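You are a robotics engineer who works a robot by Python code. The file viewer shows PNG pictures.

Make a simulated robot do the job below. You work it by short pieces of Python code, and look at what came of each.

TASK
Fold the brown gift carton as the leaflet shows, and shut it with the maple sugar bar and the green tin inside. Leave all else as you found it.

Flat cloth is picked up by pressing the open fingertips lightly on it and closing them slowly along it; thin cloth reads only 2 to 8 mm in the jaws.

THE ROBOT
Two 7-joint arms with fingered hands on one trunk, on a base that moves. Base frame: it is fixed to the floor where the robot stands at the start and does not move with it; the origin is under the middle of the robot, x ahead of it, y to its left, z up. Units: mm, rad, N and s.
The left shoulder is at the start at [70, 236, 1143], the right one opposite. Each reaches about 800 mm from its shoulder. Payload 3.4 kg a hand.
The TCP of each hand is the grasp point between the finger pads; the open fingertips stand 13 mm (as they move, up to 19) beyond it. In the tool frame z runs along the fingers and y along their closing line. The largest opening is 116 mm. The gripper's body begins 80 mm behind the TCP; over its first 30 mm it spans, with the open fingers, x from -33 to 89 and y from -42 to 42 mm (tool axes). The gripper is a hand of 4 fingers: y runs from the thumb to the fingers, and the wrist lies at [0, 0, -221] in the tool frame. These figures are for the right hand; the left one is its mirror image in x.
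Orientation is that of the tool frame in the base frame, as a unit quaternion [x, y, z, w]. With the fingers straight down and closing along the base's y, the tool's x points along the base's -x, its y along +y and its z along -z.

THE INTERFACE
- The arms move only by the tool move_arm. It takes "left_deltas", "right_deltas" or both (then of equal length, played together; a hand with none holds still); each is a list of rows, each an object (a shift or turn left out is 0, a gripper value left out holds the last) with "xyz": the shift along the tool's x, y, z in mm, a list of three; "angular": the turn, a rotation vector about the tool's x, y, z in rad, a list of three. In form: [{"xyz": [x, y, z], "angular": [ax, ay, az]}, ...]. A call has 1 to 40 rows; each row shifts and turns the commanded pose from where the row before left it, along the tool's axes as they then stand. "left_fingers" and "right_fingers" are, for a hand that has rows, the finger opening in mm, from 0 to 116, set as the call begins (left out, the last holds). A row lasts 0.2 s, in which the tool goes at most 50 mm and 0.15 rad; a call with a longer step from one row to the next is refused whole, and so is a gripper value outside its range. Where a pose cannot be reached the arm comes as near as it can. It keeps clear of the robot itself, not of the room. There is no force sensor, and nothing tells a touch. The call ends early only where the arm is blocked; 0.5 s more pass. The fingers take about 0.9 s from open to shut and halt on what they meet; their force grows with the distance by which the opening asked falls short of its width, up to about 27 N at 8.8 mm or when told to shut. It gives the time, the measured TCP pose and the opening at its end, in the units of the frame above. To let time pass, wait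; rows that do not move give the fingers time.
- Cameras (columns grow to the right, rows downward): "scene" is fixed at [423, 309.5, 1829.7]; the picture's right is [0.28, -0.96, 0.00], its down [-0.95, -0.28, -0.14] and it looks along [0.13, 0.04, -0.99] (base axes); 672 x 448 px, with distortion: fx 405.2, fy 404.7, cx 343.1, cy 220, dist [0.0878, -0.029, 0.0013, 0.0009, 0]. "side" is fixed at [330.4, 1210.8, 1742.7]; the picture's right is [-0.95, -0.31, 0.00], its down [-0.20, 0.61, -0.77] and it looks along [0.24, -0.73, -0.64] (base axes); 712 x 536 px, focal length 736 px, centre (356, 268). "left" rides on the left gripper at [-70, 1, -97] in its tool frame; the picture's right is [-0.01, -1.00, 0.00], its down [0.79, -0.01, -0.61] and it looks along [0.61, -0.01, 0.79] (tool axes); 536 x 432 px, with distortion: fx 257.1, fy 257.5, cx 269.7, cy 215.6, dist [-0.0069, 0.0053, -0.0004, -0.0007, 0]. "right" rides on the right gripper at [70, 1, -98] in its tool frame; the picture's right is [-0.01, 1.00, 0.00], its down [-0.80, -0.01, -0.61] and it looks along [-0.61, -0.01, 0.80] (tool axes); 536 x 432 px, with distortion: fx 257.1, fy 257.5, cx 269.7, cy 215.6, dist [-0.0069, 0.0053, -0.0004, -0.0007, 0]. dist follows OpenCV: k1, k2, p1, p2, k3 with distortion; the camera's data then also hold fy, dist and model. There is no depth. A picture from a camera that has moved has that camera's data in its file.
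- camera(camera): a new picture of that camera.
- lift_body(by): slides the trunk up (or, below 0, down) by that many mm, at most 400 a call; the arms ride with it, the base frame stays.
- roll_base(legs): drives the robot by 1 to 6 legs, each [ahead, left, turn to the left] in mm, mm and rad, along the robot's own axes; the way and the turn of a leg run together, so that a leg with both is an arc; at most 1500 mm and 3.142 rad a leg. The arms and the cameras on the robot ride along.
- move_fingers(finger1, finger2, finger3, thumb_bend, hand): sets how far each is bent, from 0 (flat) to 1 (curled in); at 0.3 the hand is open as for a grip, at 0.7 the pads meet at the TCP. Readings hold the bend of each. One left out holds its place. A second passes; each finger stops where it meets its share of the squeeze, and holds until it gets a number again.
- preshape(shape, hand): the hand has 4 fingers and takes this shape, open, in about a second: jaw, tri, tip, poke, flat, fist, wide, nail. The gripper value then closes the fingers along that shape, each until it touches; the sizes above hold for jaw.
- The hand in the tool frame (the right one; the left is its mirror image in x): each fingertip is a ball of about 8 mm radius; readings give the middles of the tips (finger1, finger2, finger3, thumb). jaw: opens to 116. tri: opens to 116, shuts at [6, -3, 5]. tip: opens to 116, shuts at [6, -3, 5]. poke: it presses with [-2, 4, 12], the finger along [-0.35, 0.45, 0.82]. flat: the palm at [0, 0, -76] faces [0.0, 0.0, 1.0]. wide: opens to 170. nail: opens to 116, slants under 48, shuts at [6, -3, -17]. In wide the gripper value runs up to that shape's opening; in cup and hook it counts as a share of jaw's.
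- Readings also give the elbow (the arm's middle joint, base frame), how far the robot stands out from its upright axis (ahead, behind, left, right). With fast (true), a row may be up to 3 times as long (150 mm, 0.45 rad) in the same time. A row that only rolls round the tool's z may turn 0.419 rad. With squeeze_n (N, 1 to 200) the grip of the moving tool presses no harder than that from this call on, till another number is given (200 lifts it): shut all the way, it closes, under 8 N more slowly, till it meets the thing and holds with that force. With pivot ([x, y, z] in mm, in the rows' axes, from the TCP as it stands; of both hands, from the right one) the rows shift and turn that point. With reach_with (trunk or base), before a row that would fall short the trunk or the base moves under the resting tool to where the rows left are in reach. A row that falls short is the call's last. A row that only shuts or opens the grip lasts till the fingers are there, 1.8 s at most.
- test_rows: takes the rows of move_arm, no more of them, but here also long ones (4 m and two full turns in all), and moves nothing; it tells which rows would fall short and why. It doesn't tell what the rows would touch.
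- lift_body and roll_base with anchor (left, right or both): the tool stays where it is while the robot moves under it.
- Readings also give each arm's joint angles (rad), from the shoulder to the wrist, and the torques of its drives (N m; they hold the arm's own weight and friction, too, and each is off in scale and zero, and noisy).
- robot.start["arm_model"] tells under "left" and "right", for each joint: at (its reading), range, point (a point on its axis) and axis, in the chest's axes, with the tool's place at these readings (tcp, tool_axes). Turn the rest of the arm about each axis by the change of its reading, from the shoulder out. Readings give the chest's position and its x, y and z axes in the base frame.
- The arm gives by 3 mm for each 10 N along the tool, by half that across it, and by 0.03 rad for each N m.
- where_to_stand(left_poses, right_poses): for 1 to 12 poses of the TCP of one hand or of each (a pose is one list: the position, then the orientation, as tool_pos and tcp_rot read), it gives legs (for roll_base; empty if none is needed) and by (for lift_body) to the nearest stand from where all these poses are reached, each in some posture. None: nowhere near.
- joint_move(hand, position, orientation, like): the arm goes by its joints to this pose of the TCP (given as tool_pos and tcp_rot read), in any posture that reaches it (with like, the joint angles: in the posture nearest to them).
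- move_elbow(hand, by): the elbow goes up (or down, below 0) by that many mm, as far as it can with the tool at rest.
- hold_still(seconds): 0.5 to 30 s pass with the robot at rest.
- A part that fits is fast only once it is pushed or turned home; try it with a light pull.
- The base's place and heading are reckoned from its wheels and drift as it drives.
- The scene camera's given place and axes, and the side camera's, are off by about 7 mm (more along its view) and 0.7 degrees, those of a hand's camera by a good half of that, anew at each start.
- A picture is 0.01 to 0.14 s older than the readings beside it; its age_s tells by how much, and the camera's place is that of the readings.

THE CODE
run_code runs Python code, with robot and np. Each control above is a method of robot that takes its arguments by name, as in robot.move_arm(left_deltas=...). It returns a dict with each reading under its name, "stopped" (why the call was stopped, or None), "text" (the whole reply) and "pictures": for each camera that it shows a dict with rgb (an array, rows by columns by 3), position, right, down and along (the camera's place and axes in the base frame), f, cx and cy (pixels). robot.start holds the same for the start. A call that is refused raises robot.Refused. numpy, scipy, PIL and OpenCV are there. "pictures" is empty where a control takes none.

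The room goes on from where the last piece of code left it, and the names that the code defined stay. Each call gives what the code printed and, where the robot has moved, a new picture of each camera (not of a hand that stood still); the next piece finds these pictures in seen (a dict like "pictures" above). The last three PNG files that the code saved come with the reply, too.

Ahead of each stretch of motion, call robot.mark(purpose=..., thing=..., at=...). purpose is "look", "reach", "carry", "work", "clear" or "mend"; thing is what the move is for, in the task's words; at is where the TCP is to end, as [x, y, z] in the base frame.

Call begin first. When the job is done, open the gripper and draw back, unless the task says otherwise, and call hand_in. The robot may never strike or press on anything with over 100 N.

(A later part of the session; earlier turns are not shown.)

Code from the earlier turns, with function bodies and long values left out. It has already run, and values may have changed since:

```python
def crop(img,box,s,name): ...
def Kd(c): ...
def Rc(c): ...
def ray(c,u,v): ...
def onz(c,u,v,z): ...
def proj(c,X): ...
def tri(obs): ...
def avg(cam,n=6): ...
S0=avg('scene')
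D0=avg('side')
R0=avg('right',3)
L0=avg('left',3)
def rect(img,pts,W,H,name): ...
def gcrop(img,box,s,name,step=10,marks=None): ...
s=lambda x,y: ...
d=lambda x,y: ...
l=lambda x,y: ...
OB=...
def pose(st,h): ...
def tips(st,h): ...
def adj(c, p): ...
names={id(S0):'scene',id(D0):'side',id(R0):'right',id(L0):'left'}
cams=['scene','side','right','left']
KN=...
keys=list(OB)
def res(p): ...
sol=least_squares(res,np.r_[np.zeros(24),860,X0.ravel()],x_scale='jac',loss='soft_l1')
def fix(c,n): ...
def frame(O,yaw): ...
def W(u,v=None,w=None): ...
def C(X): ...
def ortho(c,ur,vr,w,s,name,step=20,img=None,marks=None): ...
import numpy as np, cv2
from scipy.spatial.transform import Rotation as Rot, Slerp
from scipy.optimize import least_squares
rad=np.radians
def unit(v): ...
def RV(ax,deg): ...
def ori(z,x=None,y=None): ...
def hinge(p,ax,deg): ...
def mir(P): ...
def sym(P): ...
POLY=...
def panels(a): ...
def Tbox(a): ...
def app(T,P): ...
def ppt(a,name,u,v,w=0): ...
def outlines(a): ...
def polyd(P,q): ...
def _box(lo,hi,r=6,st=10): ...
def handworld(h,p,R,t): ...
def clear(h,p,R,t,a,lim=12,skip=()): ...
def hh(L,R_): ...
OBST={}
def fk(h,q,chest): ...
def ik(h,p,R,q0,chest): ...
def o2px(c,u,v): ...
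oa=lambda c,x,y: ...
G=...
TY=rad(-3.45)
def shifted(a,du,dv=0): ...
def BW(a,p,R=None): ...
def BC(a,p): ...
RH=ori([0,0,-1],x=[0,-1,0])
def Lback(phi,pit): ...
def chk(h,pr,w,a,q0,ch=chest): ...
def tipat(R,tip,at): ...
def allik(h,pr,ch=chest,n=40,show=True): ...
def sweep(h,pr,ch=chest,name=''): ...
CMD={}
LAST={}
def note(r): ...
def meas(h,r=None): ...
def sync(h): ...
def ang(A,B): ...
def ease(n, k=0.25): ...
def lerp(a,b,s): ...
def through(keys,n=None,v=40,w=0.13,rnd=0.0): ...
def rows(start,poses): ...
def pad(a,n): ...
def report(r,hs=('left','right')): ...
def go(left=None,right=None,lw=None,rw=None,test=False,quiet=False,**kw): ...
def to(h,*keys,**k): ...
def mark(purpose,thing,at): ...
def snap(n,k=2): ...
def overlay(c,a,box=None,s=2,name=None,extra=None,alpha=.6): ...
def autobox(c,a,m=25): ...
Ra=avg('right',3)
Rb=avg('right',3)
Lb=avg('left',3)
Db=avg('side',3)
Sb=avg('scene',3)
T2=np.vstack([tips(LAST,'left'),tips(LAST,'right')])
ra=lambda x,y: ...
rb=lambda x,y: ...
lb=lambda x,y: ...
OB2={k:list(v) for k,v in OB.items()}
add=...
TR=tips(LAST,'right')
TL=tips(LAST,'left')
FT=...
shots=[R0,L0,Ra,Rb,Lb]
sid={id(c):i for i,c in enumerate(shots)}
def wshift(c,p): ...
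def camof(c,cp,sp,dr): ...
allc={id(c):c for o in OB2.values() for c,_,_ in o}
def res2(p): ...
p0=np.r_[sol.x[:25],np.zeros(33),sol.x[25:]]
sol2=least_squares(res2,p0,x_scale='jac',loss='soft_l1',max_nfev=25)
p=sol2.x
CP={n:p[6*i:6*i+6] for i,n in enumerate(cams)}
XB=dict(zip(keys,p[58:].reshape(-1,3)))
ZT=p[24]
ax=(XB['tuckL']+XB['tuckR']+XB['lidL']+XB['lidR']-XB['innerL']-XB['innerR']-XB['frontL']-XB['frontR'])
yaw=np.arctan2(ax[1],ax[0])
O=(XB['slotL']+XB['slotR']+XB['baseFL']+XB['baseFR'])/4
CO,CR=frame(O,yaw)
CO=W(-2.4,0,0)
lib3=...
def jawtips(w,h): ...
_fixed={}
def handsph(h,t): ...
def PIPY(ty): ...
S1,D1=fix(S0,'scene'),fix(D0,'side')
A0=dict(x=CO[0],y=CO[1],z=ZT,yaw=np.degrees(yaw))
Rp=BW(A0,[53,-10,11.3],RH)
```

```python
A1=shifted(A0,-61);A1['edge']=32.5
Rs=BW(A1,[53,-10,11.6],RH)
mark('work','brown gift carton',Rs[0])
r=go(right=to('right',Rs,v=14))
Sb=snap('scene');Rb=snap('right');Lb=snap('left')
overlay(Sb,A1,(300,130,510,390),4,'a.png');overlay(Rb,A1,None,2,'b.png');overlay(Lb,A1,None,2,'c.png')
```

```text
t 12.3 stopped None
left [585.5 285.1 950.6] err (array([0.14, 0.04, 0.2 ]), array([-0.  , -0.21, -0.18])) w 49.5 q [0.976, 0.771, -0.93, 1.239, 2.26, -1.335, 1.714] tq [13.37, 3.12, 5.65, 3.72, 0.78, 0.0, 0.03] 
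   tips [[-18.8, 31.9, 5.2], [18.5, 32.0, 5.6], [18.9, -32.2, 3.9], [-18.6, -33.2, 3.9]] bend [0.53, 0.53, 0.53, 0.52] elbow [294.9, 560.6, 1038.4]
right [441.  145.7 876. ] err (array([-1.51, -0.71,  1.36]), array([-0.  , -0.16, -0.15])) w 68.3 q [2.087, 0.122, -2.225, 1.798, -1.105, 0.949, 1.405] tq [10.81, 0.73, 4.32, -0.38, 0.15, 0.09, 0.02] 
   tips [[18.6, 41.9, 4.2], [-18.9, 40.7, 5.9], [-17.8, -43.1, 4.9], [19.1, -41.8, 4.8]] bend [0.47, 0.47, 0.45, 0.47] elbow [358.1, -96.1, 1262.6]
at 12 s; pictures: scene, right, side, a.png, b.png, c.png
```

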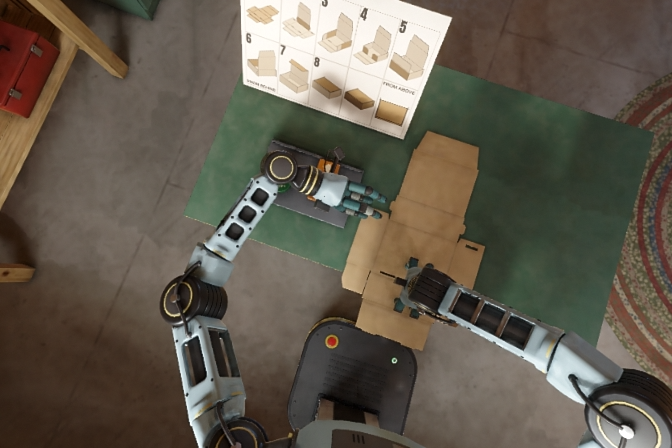

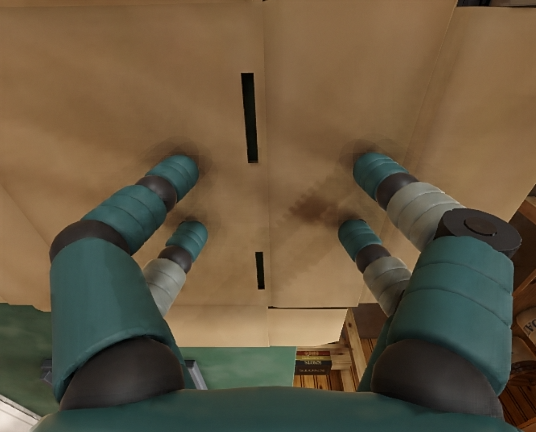

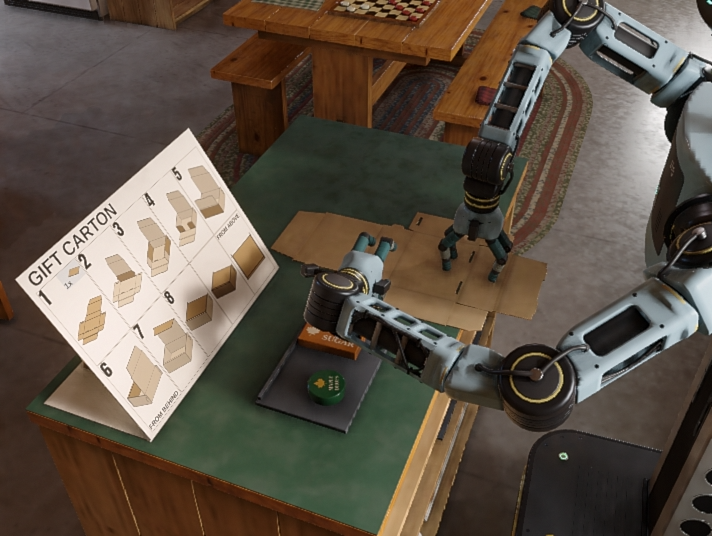

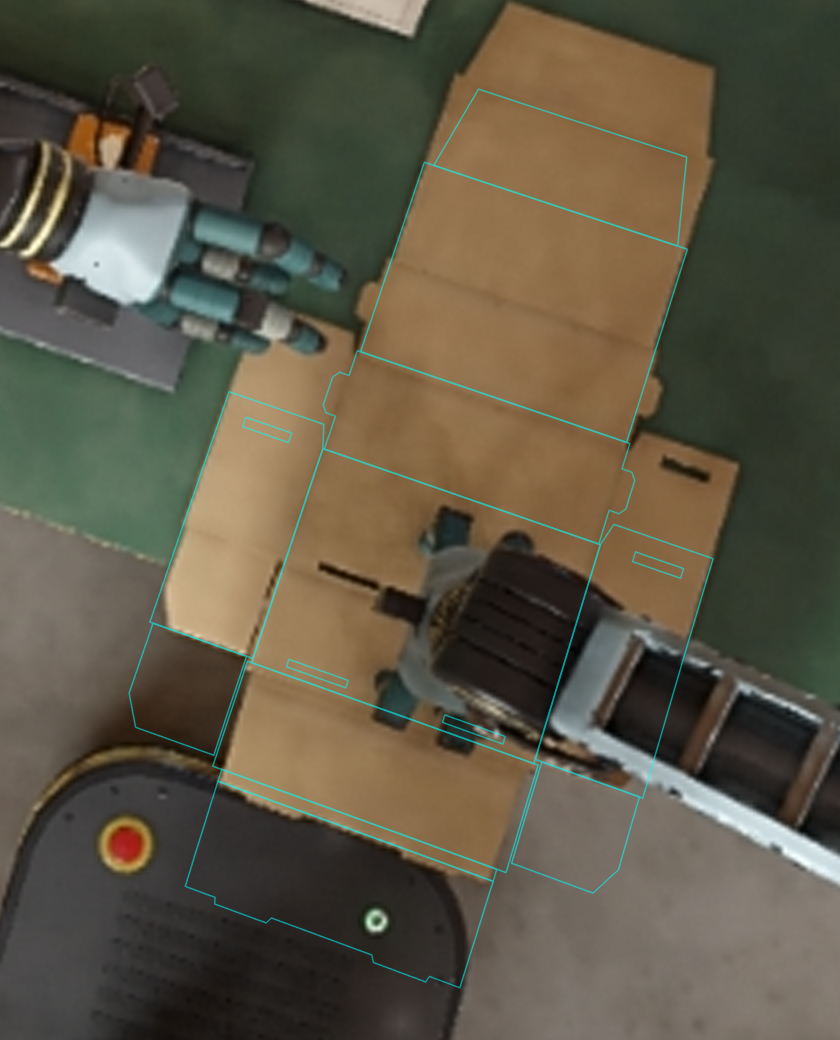

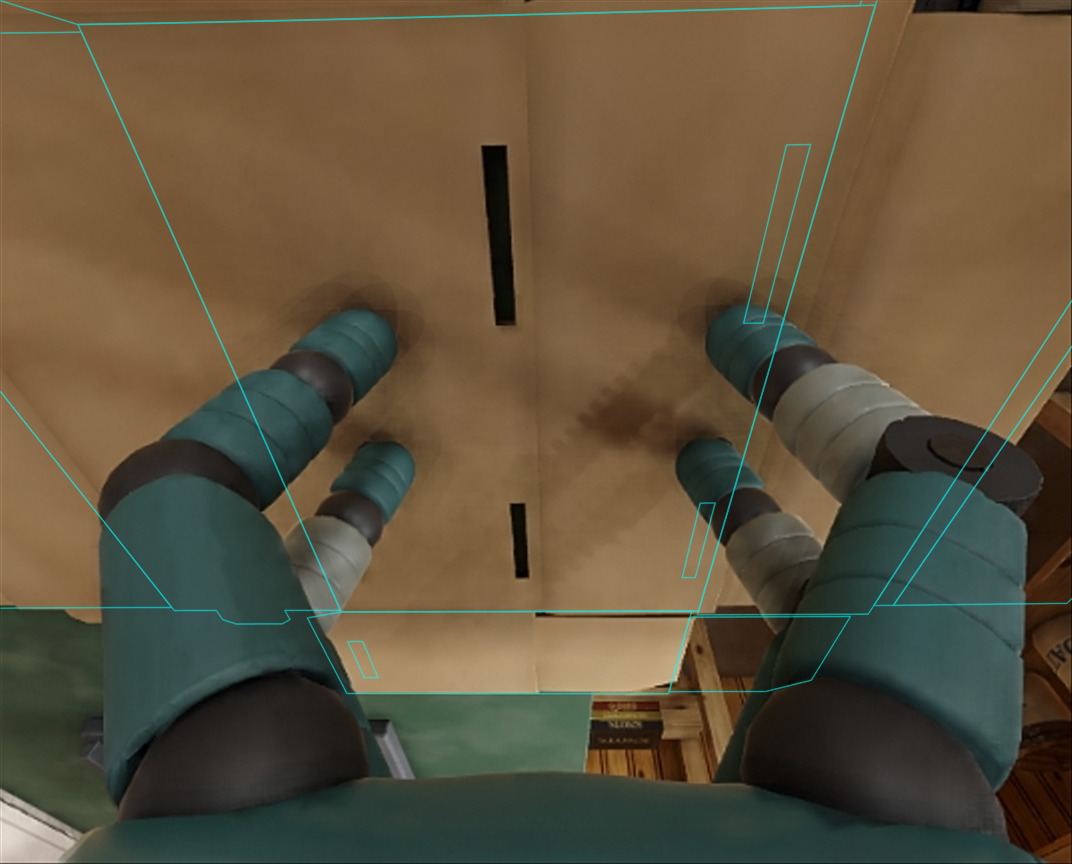

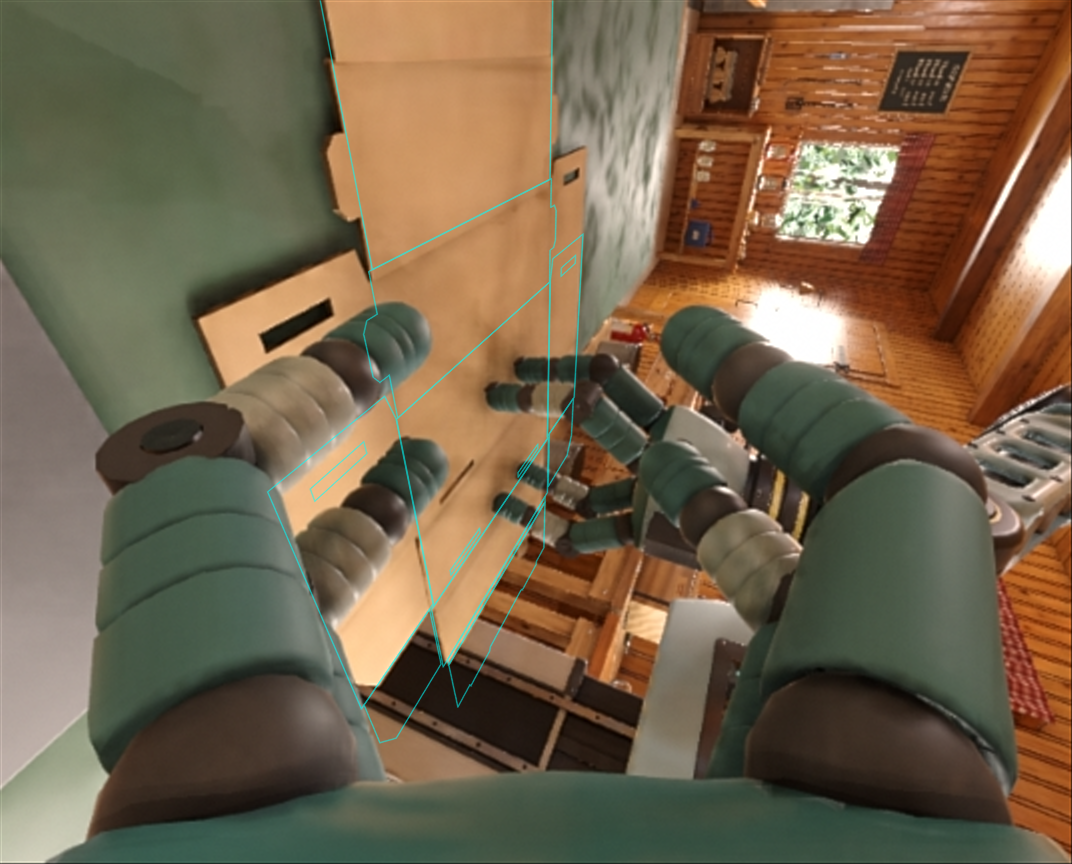

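```python
A1=shifted(A0,-2.5);A1['edge']=-26
pv=BW(A1,[-26,0,-2]);axv=Tbox(A1)[:3,1]
def about(pr,pv,ax,deg):
    Q=RV(ax,deg);return pv+Q@(pr[0]-pv),Q@pr[1]
Rflat=CMD['right']
Rk=about(Rflat,pv,-axv,10)
mark('work','brown gift carton, lid end',Rk[0])
r=go(right=to('right',about(Rflat,pv,-axv,5),Rk,w=.05))
Sb=snap('scene');Rb=snap('right');Lb=snap('left');Db=snap('side')
A2={**A1,'rock':10}
overlay(Db,A2,(250,150,570,350),4,'a.png');overlay(Lb,A2,None,2,'c.png')
```

```text
t 13.8 stopped None
left [585.3 285.4 950.7] err (array([-0.06,  0.34,  0.3 ]), array([-0.  , -0.09,  0.01])) w 49.5 q [0.976, 0.771, -0.93, 1.237, 2.26, -1.335, 1.714] tq [13.72, 2.12, 5.59, 3.48, 0.73, -0.01, 0.05] 
   tips [[-18.8, 31.9, 5.2], [18.5, 32.0, 5.6], [18.9, -32.2, 3.9], [-18.6, -33.2, 3.9]] bend [0.53, 0.53, 0.53, 0.52] elbow [296.3, 559.9, 1041.3]
right [438.5 147.3 880.2] err (array([-1.34,  0.75,  2.2 ]), array([0.03, 0.18, 0.  ])) w 67.8 q [2.211, 0.056, -2.272, 1.943, -1.271, 0.827, 1.648] tq [11.2, 1.9, 3.98, -2.43, -0.18, 0.29, 0.01] 
   tips [[18.6, 41.9, 4.2], [-18.9, 43.0, 4.3], [-19.2, -42.2, 3.7], [19.1, -41.8, 4.8]] bend [0.47, 0.46, 0.47, 0.47] elbow [340.6, -81.9, 1294.4]
at 14 s; pictures: scene, right, side, a.png, c.png
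```

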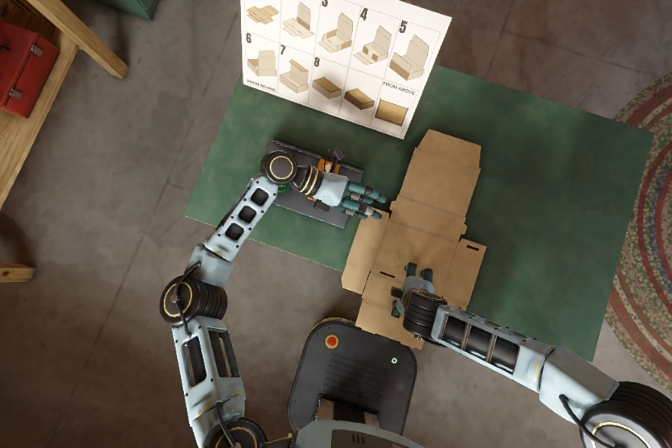

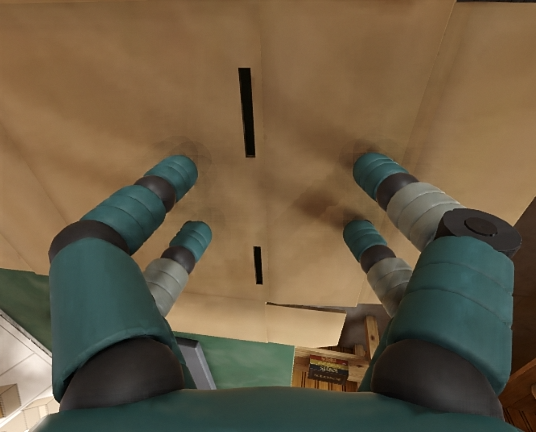

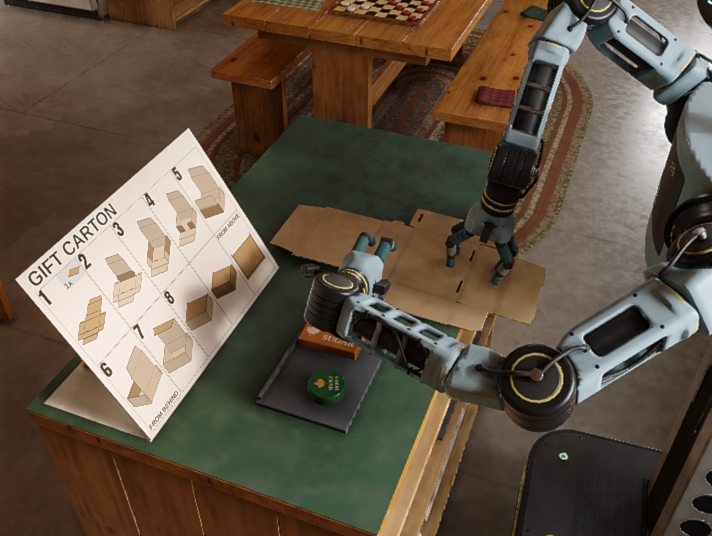

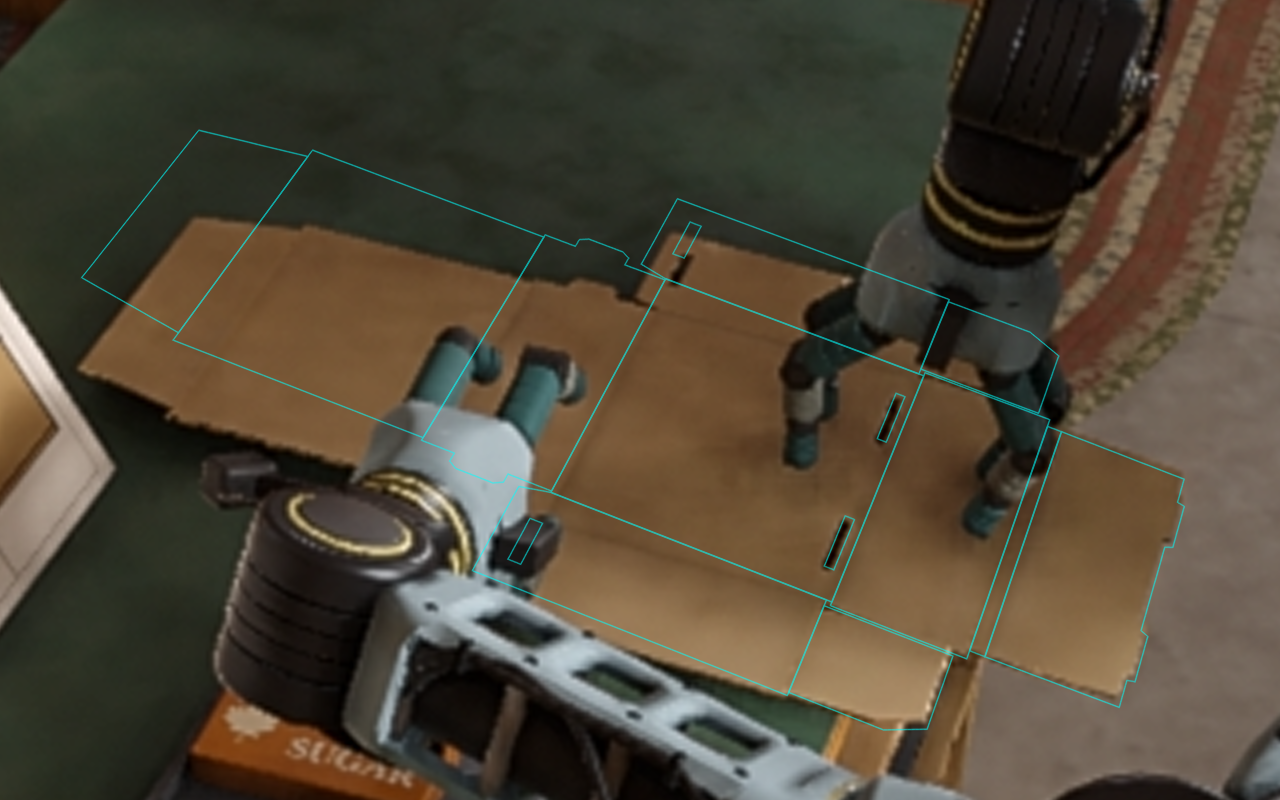

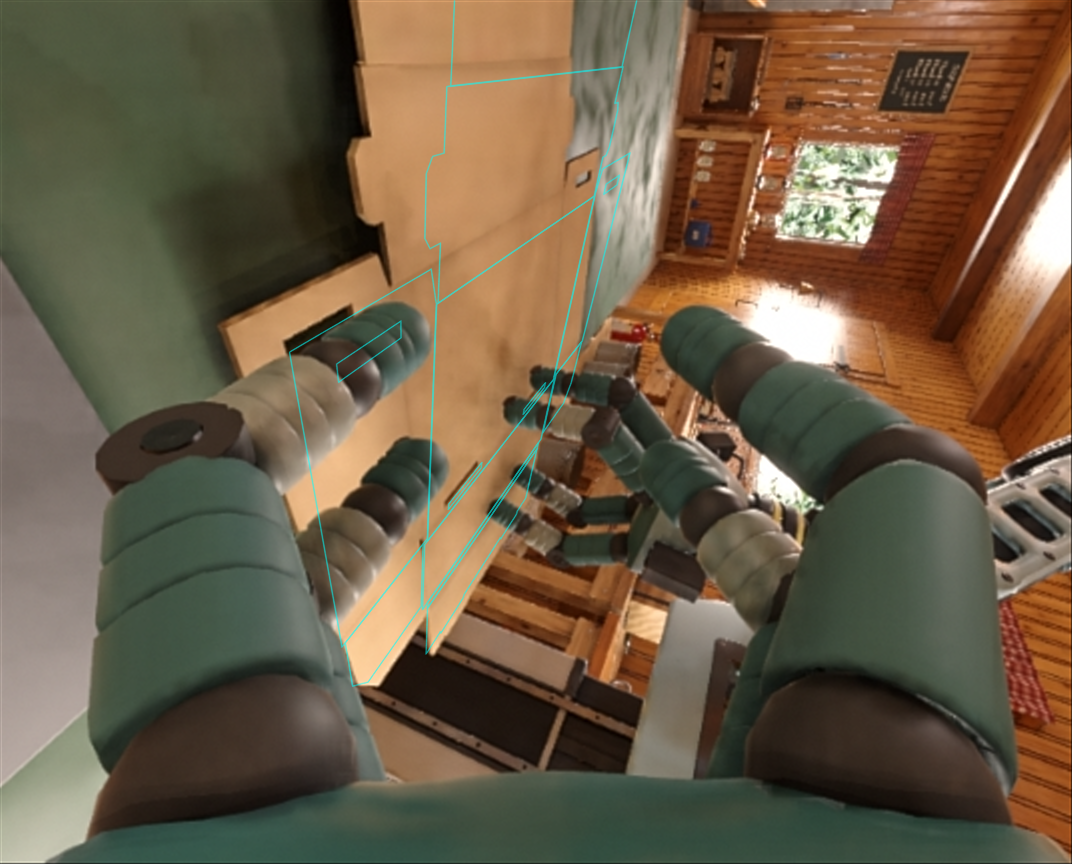

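```python
lib4=r'''
PT={'tuckL':('tuck',372,66),'tuckR':('tuck',372,-66),'lidL':('lid',317.5,83),'lidR':('lid',317.5,-83),
'tuckbL':('tuck',318,77),'tuckbR':('tuck',318,-77),
'backL':('back',194,85),'backR':('back',194,-85),'sLb':('sL',145,150),'sRb':('sR',145,-150),'sLf':('sL',.8,149.5),'sRf':('sR',.8,-149.5),
'sLb0':('sL',145,90),'sRb0':('sR',145,-90),
'BL':('base',131.7,85.3),'BR':('base',131.7,-85.3),'FL':('base',0.3,88.5),'FR':('base',0.3,-88.5),
'slotL':('base',4.8,47.7),'slotR':('base',4.8,-47.7),'ssL':('sL',130.5,121),'ssR':('sR',130.5,-121),
'eL':('eL',-58.3,137.7),'eR':('eR',-58.3,-137.7),'eL0':('eL',-58.3,90),'eR0':('eR',-58.3,-90),'eL2':('eL',-42,148),'eR2':('eR',-42,-148),
'frL':('front',-65,88.5),'frR':('front',-65,-88.5),'inL':('inner',-132.5,81.5),'inR':('inner',-132.5,-81.5)}
def fit(a,free,obs,sig=None,show=True):
    """obs: (cam,name or (panel,u,v),px,py)"""
    sig=sig or {};cs=[]
    for o in obs:
        if not any(o[0] is c for c in cs): cs.append(o[0])
    n=len(free);x0=np.array([a.get(k,0.) for k in free],float)
    def f(p,det=False):
        b={**a,**dict(zip(free,p[:n]))};T=panels(b);B=Tbox(b);out=[];E=[]
        for c,k,u,v in obs:
            i=[j for j,q in enumerate(cs) if q is c][0];P=PT[k] if isinstance(k,str) else k
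            X=app(B@T[P[0]],[P[1],P[2],P[3] if len(P)>3 else -.5]);e=proj(c,X+p[n+3*i:n+3*i+3])[0]-[u,v];out+=list(e/.6);E.append((k,e.round(1).tolist()))
        if det: return b,E
        sc=np.repeat([1.2 if c['f']<300 else .5 for c in cs],3)
        return np.r_[out,p[n:]/sc,(p[:n]-x0)/[sig.get(k,30) for k in free]]
    s=least_squares(f,np.r_[x0,np.zeros(3*len(cs))],loss='soft_l1');b,E=f(s.x,True)
    sd=np.sqrt(np.diag(np.linalg.inv(s.jac.T@s.jac)))
    if show: print({k:'%.1f+-%.1f'%(b[k],e) for k,e in zip(free,sd)},'cam shifts',s.x[n:].round(1));print(E)
    return b
def px(c,box,s): return lambda k,x,y:(c,k,box[0]+x/s,box[1]+y/s)
'''
open('lib4.py','w').write(lib4);exec(lib4)
d_=px(Db,(250,150),4);l_=px(Lb,(0,0),2)
obs=[d_('tuckL',79,369),d_('tuckR',193,218),d_('lidL',165,417),d_('lidR',304,226),d_('sRb',675,233),d_('BR',639,303),d_('slotL',839,543),d_('slotR',890,418),d_('inL',1116,700),d_('inR',1183,463),
 l_('sLb',220,324),l_('sLb0',378,254),l_('BL',391,286),l_('backL',355,63),l_('sRb',599,149),l_('ssR',585,178),l_('slotL',460,483)]
A2=fit({**A1,'rock':4,'front':-5},['x','y','z','yaw','rock','front','back','lid'],obs)
print(A1)
for u in (131,167,205,260): print(u,BC(A1,ppt(A2,'back' if u<194 else 'lid',u,85,-2)))
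```

```text
{'x': '449.2+-0.7', 'y': '157.1+-1.2', 'z': '866.2+-1.4', 'yaw': '-3.4+-0.1', 'rock': '2.9+-0.4', 'front': '-4.5+-1.0', 'back': '-2.7+-0.6', 'lid': '0.4+-0.8'} cam shifts [ 0.1 -0.1  0.1 -0.4  0.5 -1. ]
[('tuckL', [-0.3, -0.1]), ('tuckR', [0.1, 0.4]), ('lidL', [0.5, -0.1]), ('lidR', [0.3, -0.2]), ('sRb', [-1.3, -1.5]), ('BR', [4.2, 0.5]), ('slotL', [-1.1, 0.2]), ('slotR', [-0.6, 0.3]), ('inL', [0.4, -0.4]), ('inR', [0.2, 2.2]), ('sLb', [-0.0, 0.1]), ('sLb0', [-0.3, -1.5]), ('BL', [0.1, -0.3]), ('backL', [-0.0, 1.0]), ('sRb', [1.3, -1.0]), ('ssR', [0.0, 0.3]), ('slotL', [0.3, 0.3])]
{'x': np.float64(448.5380635793701), 'y': np.float64(156.09805895621054), 'z': np.float64(863.043333261251), 'yaw': np.float64(-3.091786960906171), 'edge': -26}
131 [131.8  85.4   9.2]
167 [167.8  85.2   9.3]
205 [205.8  85.1   9.5]
260 [260.8  84.8  10.2]
at 14 s; pictures: none, as the robot has not moved
```

```python
A1={**A1,'x':449.0,'y':156.5,'yaw':-3.35}
A3={**A1,'rock':12,'z':A1['z']+3,'back':-2.7,'front':-4.5}
Rl0=Lback(0,23);tl=jawtips(50,'left')
pin=tipat(Rl0,tl[1],[169,64,10.5])
Lpre=BW(A1,pin+[0,48,2],Rl0);Lin=BW(A1,pin,Rl0)
print(clear('left',*Lpre,50,A3),clear('left',*Lin,50,A3))
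PL=to('left',BW(A1,pin+[-5,58,35],Rl0),Lpre,v=22,rnd=1)
PR=to('right',about(Rflat,pv,-axv,14.5),about(Rflat,pv,-axv,19),n=len(PL))
for i,(a,b) in enumerate(zip(PL,PR)):
    print(clear('left',*a,50,{**A3,'rock':3+9*(i+1)/len(PL)}))
mark('work','brown gift carton, back wall',Lpre[0])
r=go(left=PL,right=PR)
Lb=snap('left');Db=snap('side')
overlay(Db,A3,(250,150,570,350),4,'a.png');overlay(Lb,A3,None,2,'c.png')
```

```text
['TABLE:f1t 6.5', 'tray:f2p 2.7'] ['TABLE:f1t 4.5']
[]
[]
[]
['tray:f2p 7.8']
['TABLE:f1t 6.5', 'tray:f2p 2.7']
t 15.6 stopped None
left [644.3 247.9 908.6] err (array([ 1.56, -1.15,  0.73]), array([-0.  , -0.05, -0.05])) w 49.5 q [1.112, 0.41, -0.97, 0.661, 2.18, -1.445, 1.513] tq [15.83, 0.7, 4.15, 4.2, 0.85, -0.22, 0.02] 
   tips [[-18.8, 31.9, 5.2], [18.5, 32.0, 5.6], [19.1, -32.9, 5.9], [-18.6, -33.2, 3.9]] bend [0.53, 0.53, 0.53, 0.52] elbow [352.6, 469.3, 1044.0]
right [434.8 146.3 881.9] err (array([-2.17, -0.41,  1.32]), array([0.1 , 0.35, 0.07])) w 68.2 q [2.334, -0.047, -2.314, 2.056, -1.443, 0.733, 1.922] tq [10.37, 2.84, 3.01, -2.62, -0.3, 0.11, 0.04] 
   tips [[19.5, 41.6, 4.5], [-19.8, 42.0, 3.5], [-19.2, -42.2, 3.7], [19.1, -41.8, 4.8]] bend [0.46, 0.47, 0.47, 0.47] elbow [321.9, -53.9, 1315.8]
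at 16 s; pictures: scene, right, left, side, a.png, c.png
```

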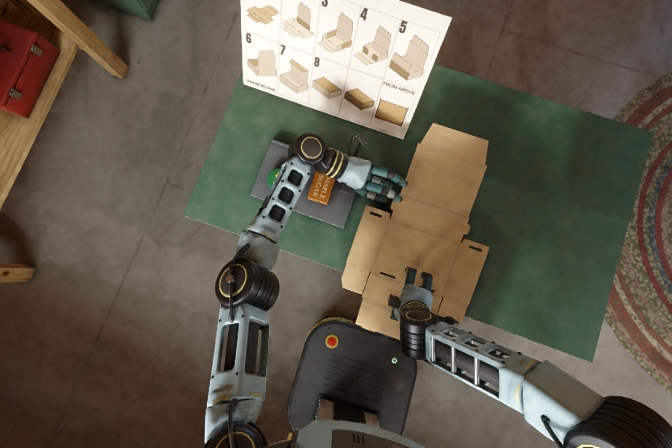

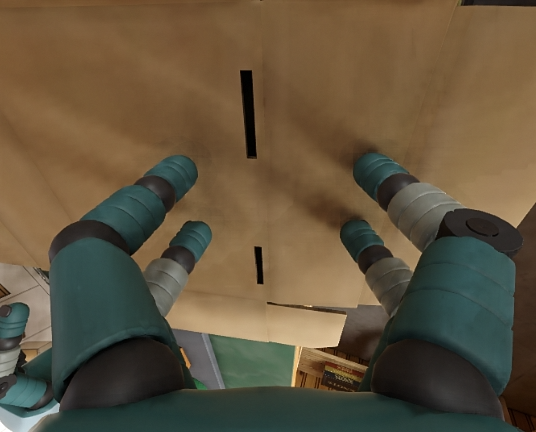

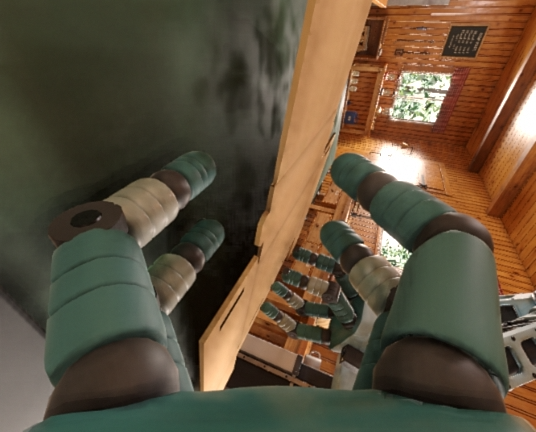

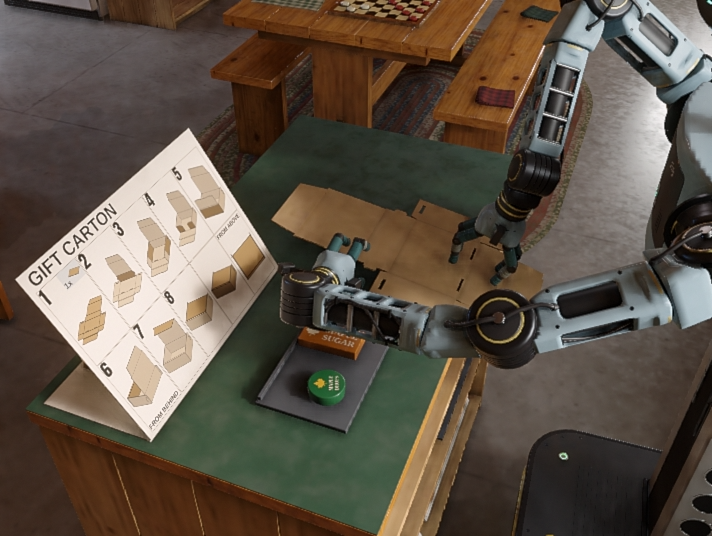

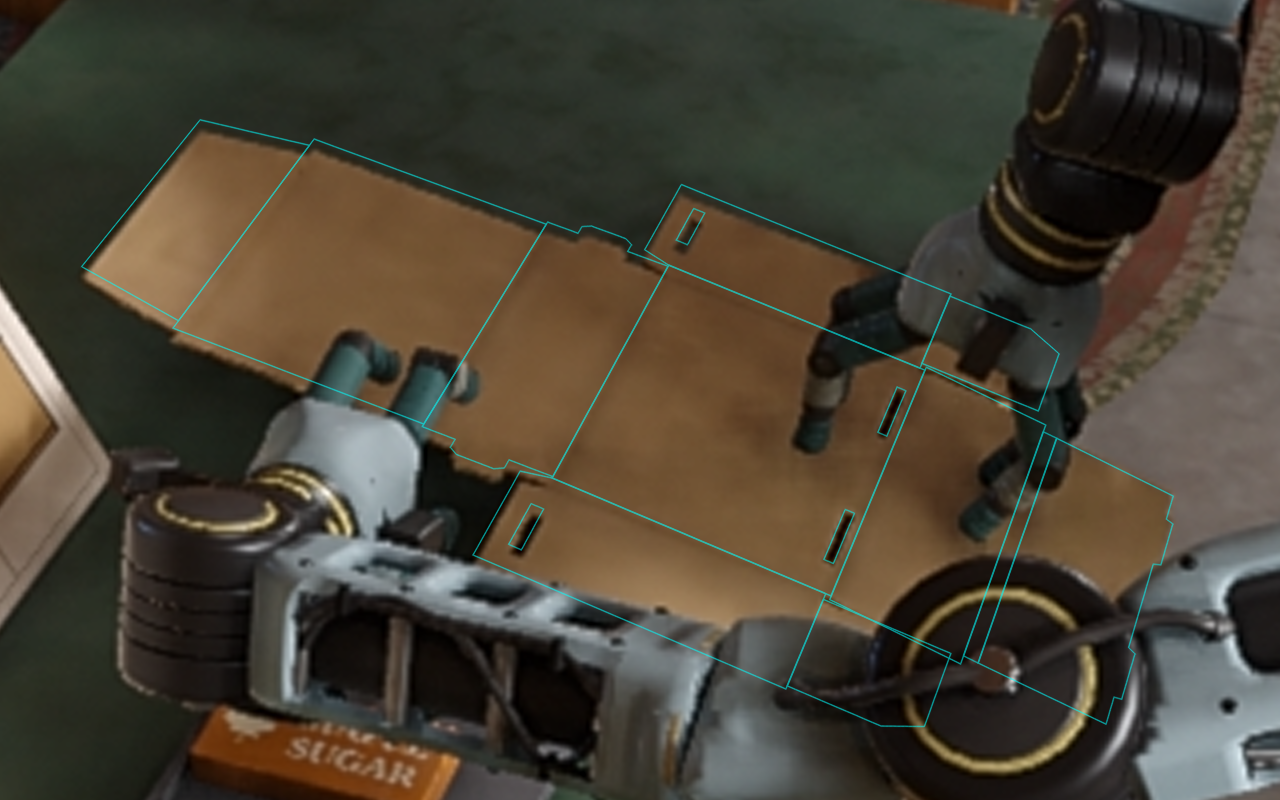

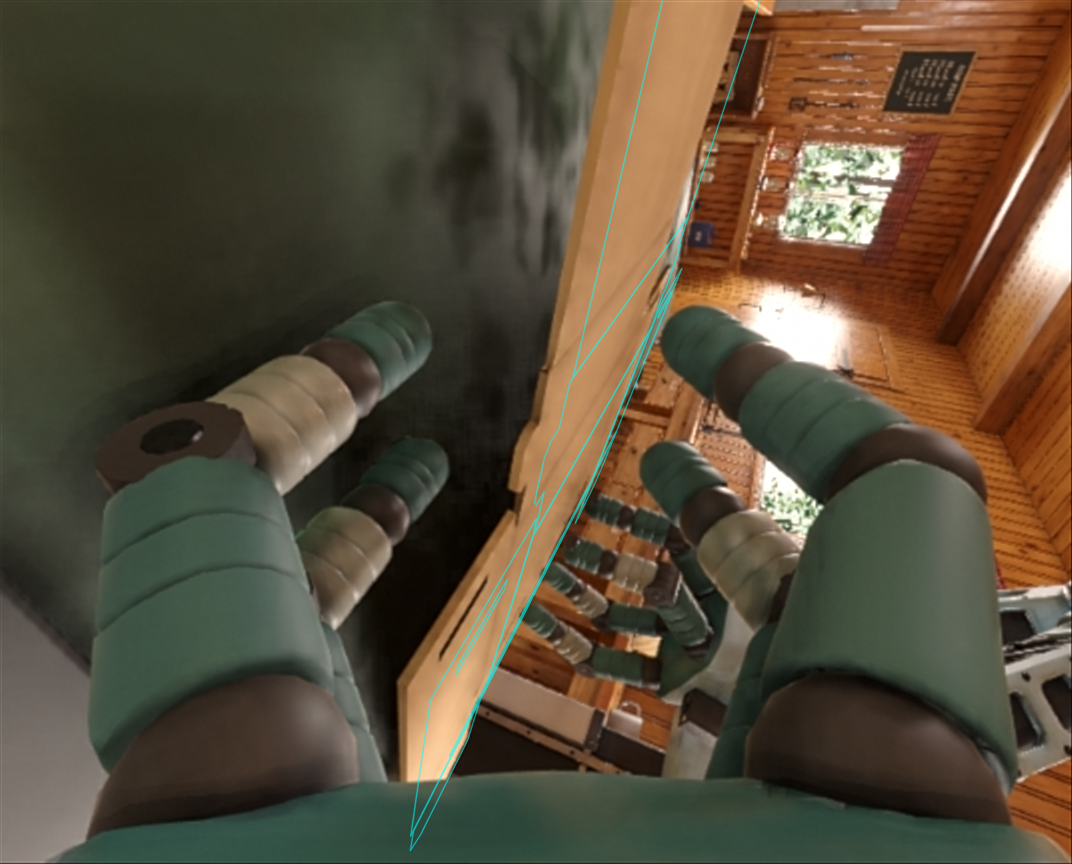

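```python
OBST['tray']=(W(148,298,1.5),CR.copy(),np.array([76,118,3.7]));OBST['rim']=(W(221,298,5),CR.copy(),np.array([4,118,5.]))
OBST['bar']=(W(163,262.5,14.5),CR.copy(),np.array([49,26,10.]));OBST['tin']=(W(130,362,15.5),CR.copy(),np.array([28,28,11.]))
def pdist(h,pr,t,a,k,fing=None):
    """signed gap of the fingers to panel k from its outer side"""
    S,N=handworld(h,*pr,t);m=np.array([n[:2] in fing for n in N]) if fing else np.ones(len(N),bool)
    q=app(np.linalg.inv(Tbox(a)@panels(a)[k]),S[m,:3]);e=polyd(POLY[k],q[:,:2]);r=S[m,3];ok=e<r
    return np.min(-(q[ok,2]+2)-np.sqrt(r[ok]**2-e[ok]**2)) if ok.any() else 99
def Lfold(a0,phi,w=50,vt=70):
    a={**a0,'back':phi};R=Lback(min(phi,100),23);tl=jawtips(w,'left');T=panels(a)['back']
    rn=np.interp(phi,[40,90],[33,22]);d=-10.
    for i in range(3):
        at=app(T,[131+rn,0,d]);p_=tipat(R,tl[1],at);p_[1]=vt
        d+=pdist('left',BW(a0,p_,R),w,a,'back',('f1','f2'))
    at=app(T,[131+rn,0,d]);p_=tipat(R,tl[1],at);p_[1]=vt
    return BW(a0,p_,R)
def Rhold(a,uc=70,vc=-10,lean=35,w=0,press=1.8):
    R=ori([np.sin(rad(lean)),0,-np.cos(rad(lean))],x=[0,-1,0]);t=jawtips(w,'right')[:2].mean(0)
    return BW(a,tipat(R,t,[uc,vc,8-press]),R)
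Rh=Rhold(A1,72,-10,35,0,1.6)
for phi in (45,55,65,75,90,105,120):
    a={**A1,'back':phi};L=Lfold(A1,phi);print(phi,BC(A1,L[0]),BC(A1,L[0]+L[1]@tl[1]),clear('left',*L,50,a,8),clear('right',*Rh,0,a,8),hh((*L,50),(*Rh,0)))
```

```text
45 [153.  70.  48.] [162.9  79.8  12.2] ['back:f2m -0.1(out)', 'lid:f1m 1.5(out)', 'TABLE:f2t 6.2'] ['base:f1t -1.6(in)', 'TABLE:f1t 0.4'] (44.9, 'f3t', 'f3p')
55 [142.2  70.   49.8] [158.3  78.9  16.1] ['back:f2m -0.1(out)', 'lid:f1m 0.8(out)'] ['base:f1t -1.6(in)', 'TABLE:f1t 0.4'] (41.1, 'f4t', 'f3p')
65 [131.6  70.   49.5] [153.4  77.6  18.9] ['back:f2m -0.1(out)', 'lid:f1m 0.6(out)'] ['base:f1t -1.6(in)', 'TABLE:f1t 0.4'] (31.7, 'f4t', 'f3p')
75 [121.2  70.   47.3] [148.2  75.9  20.6] ['back:f2m -0.0(out)', 'lid:f1m 0.7(out)'] ['base:f1t -1.6(in)', 'TABLE:f1t 0.4'] (27.4, 'f4t', 'f3p')
90 [107.   70.   40.4] [140.   72.8  21. ] ['back:f2t -0.0(out)', 'lid:f1m 0.0(out)'] ['base:f1t -1.6(in)', 'TABLE:f1t 0.4'] (31.5, 'f4t', 'f3m')
105 [98.2 70.  36.5] [134.   70.5  22.6] ['base:f3t 4.0(in)', 'back:f2t 0.0(out)', 'lid:f1d 3.9(out)', 'sL:f3d 7.2(in)', 'TABLE:f3t 6.0'] ['base:f1t -1.6(in)', 'TABLE:f1t 0.4'] (35.8, 'f4t', 'f3m')
120 [92.  70.  36.5] [127.8  70.5  22.6] ['base:f3t 4.0(in)', 'back:f2t 0.0(out)', 'sL:f3d 7.2(in)', 'TABLE:f3t 6.0'] ['base:f1t -1.6(in)', 'lid:f3p -8.9(in)', 'tuck:wrist 3.5(in)', 'TABLE:f1t 0.4'] (37.9, 'f4t', 'f3m')
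at 16 s; pictures: none, as the robot has not moved
```

```python
def Lfold(a0,phi,w=50,vt=70):
    a={**a0,'back':phi};R=Lback(min(phi,92),23);tl=jawtips(w,'left');T=panels(a)['back']
    rn=np.interp(phi,[40,90],[33,22]);d=-10.
    for i in range(4):
        at=app(T,[131+rn,0,d]);p_=tipat(R,tl[1],at);p_[1]=vt
        d+=pdist('left',BW(a0,p_,R),w,a,'back',('f1','f2'))
    at=app(T,[131+rn,0,d]);p_=tipat(R,tl[1],at);p_[1]=vt
    return BW(a0,p_,R)
def Lroll(rho,at):
    R=Lback(rho,23);p_=tipat(R,tl[1],at);p_[1]=68;return BW(A1,p_,R)
L45=Lfold(A1,45)
PL=to('left',Lroll(0,[169,0,11.5]),Lroll(20,[167,0,11.5]),L45,v=25,rnd=.5)
mark('work','brown gift carton, back wall',L45[0])
r=go(left=PL)
if not r['stopped']:
    up=(CMD['right'][0]+[8,0,22],CMD['right'][1])
    Rh=Rhold(A1,72,-10,35,0,1.6)
    PR=to('right',up,Rhold(A1,68,-10,35,0,-34),Rh,v=18,rnd=.7)
    mark('work','brown gift carton, base',Rh[0])
    r=go(right=PR,rw=0)
Lb=snap('left');Db=snap('side');Sb=snap('scene')
A4={**A1,'back':45}
overlay(Db,A4,(250,100,570,350),4,'a.png');overlay(Lb,A4,None,2,'c.png')
```

```text
t 18.3 stopped None
left [607.5 218.4 911. ] err (array([ 1.69,  0.96, -0.08]), array([-0.07,  0.24,  0.23])) w 50.0 q [0.946, 0.531, -0.895, 1.068, 2.112, -1.297, 0.906] tq [13.97, 1.9, 5.18, 4.52, 0.86, -0.16, 0.03] 
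   tips [[-19.2, 33.0, 4.8], [19.0, 32.6, 4.9], [19.1, -33.2, 4.6], [-18.6, -33.2, 3.9]] bend [0.53, 0.53, 0.53, 0.52] elbow [323.7, 503.7, 1017.5]
right [435.3 146.2 881.8] err (array([-1.67, -0.51,  1.22]), array([0.26, 0.35, 0.09])) w 68.1 q [2.332, -0.051, -2.32, 2.056, -1.452, 0.728, 1.929] tq [10.53, 2.87, 2.77, -2.24, -0.29, 0.29, 0.04] 
   tips [[19.5, 41.6, 4.5], [-18.7, 41.9, 5.0], [-19.2, -42.2, 3.7], [19.1, -41.8, 4.8]] bend [0.47, 0.46, 0.47, 0.47] elbow [319.6, -52.0, 1319.7]
t 20.7 stopped None
left [607.5 218.2 910.7] err (array([ 1.69,  0.76, -0.38]), array([-0.04,  0.53,  0.28])) w 51.0 q [0.951, 0.532, -0.894, 1.072, 2.114, -1.3, 0.916] tq [15.5, 1.58, 5.68, 5.51, 1.24, -0.23, 0.01] 
   tips [[-18.9, 34.9, 5.0], [19.0, 32.6, 4.9], [19.1, -33.2, 4.6], [-18.6, -33.2, 3.9]] bend [0.51, 0.53, 0.53, 0.52] elbow [323.9, 503.9, 1013.4]
right [520.3 142.3 881.3] err (array([-3.67,  0.21,  3.17]), array([-0.05, -0.07,  0.28])) w 1.7 q [2.169, -0.016, -2.339, 1.939, -1.904, 0.899, 2.126] tq [9.68, 3.02, 2.22, -2.38, -0.3, 0.46, 0.06] 
   tips [[18.8, 7.5, 2.5], [-18.7, 6.0, 3.1], [-18.4, -10.8, 5.2], [19.6, -8.2, 4.0]] bend [0.71, 0.71, 0.68, 0.7] elbow [347.9, -61.1, 1280.6]
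at 21 s; pictures: scene, right, left, side, a.png, c.png
```

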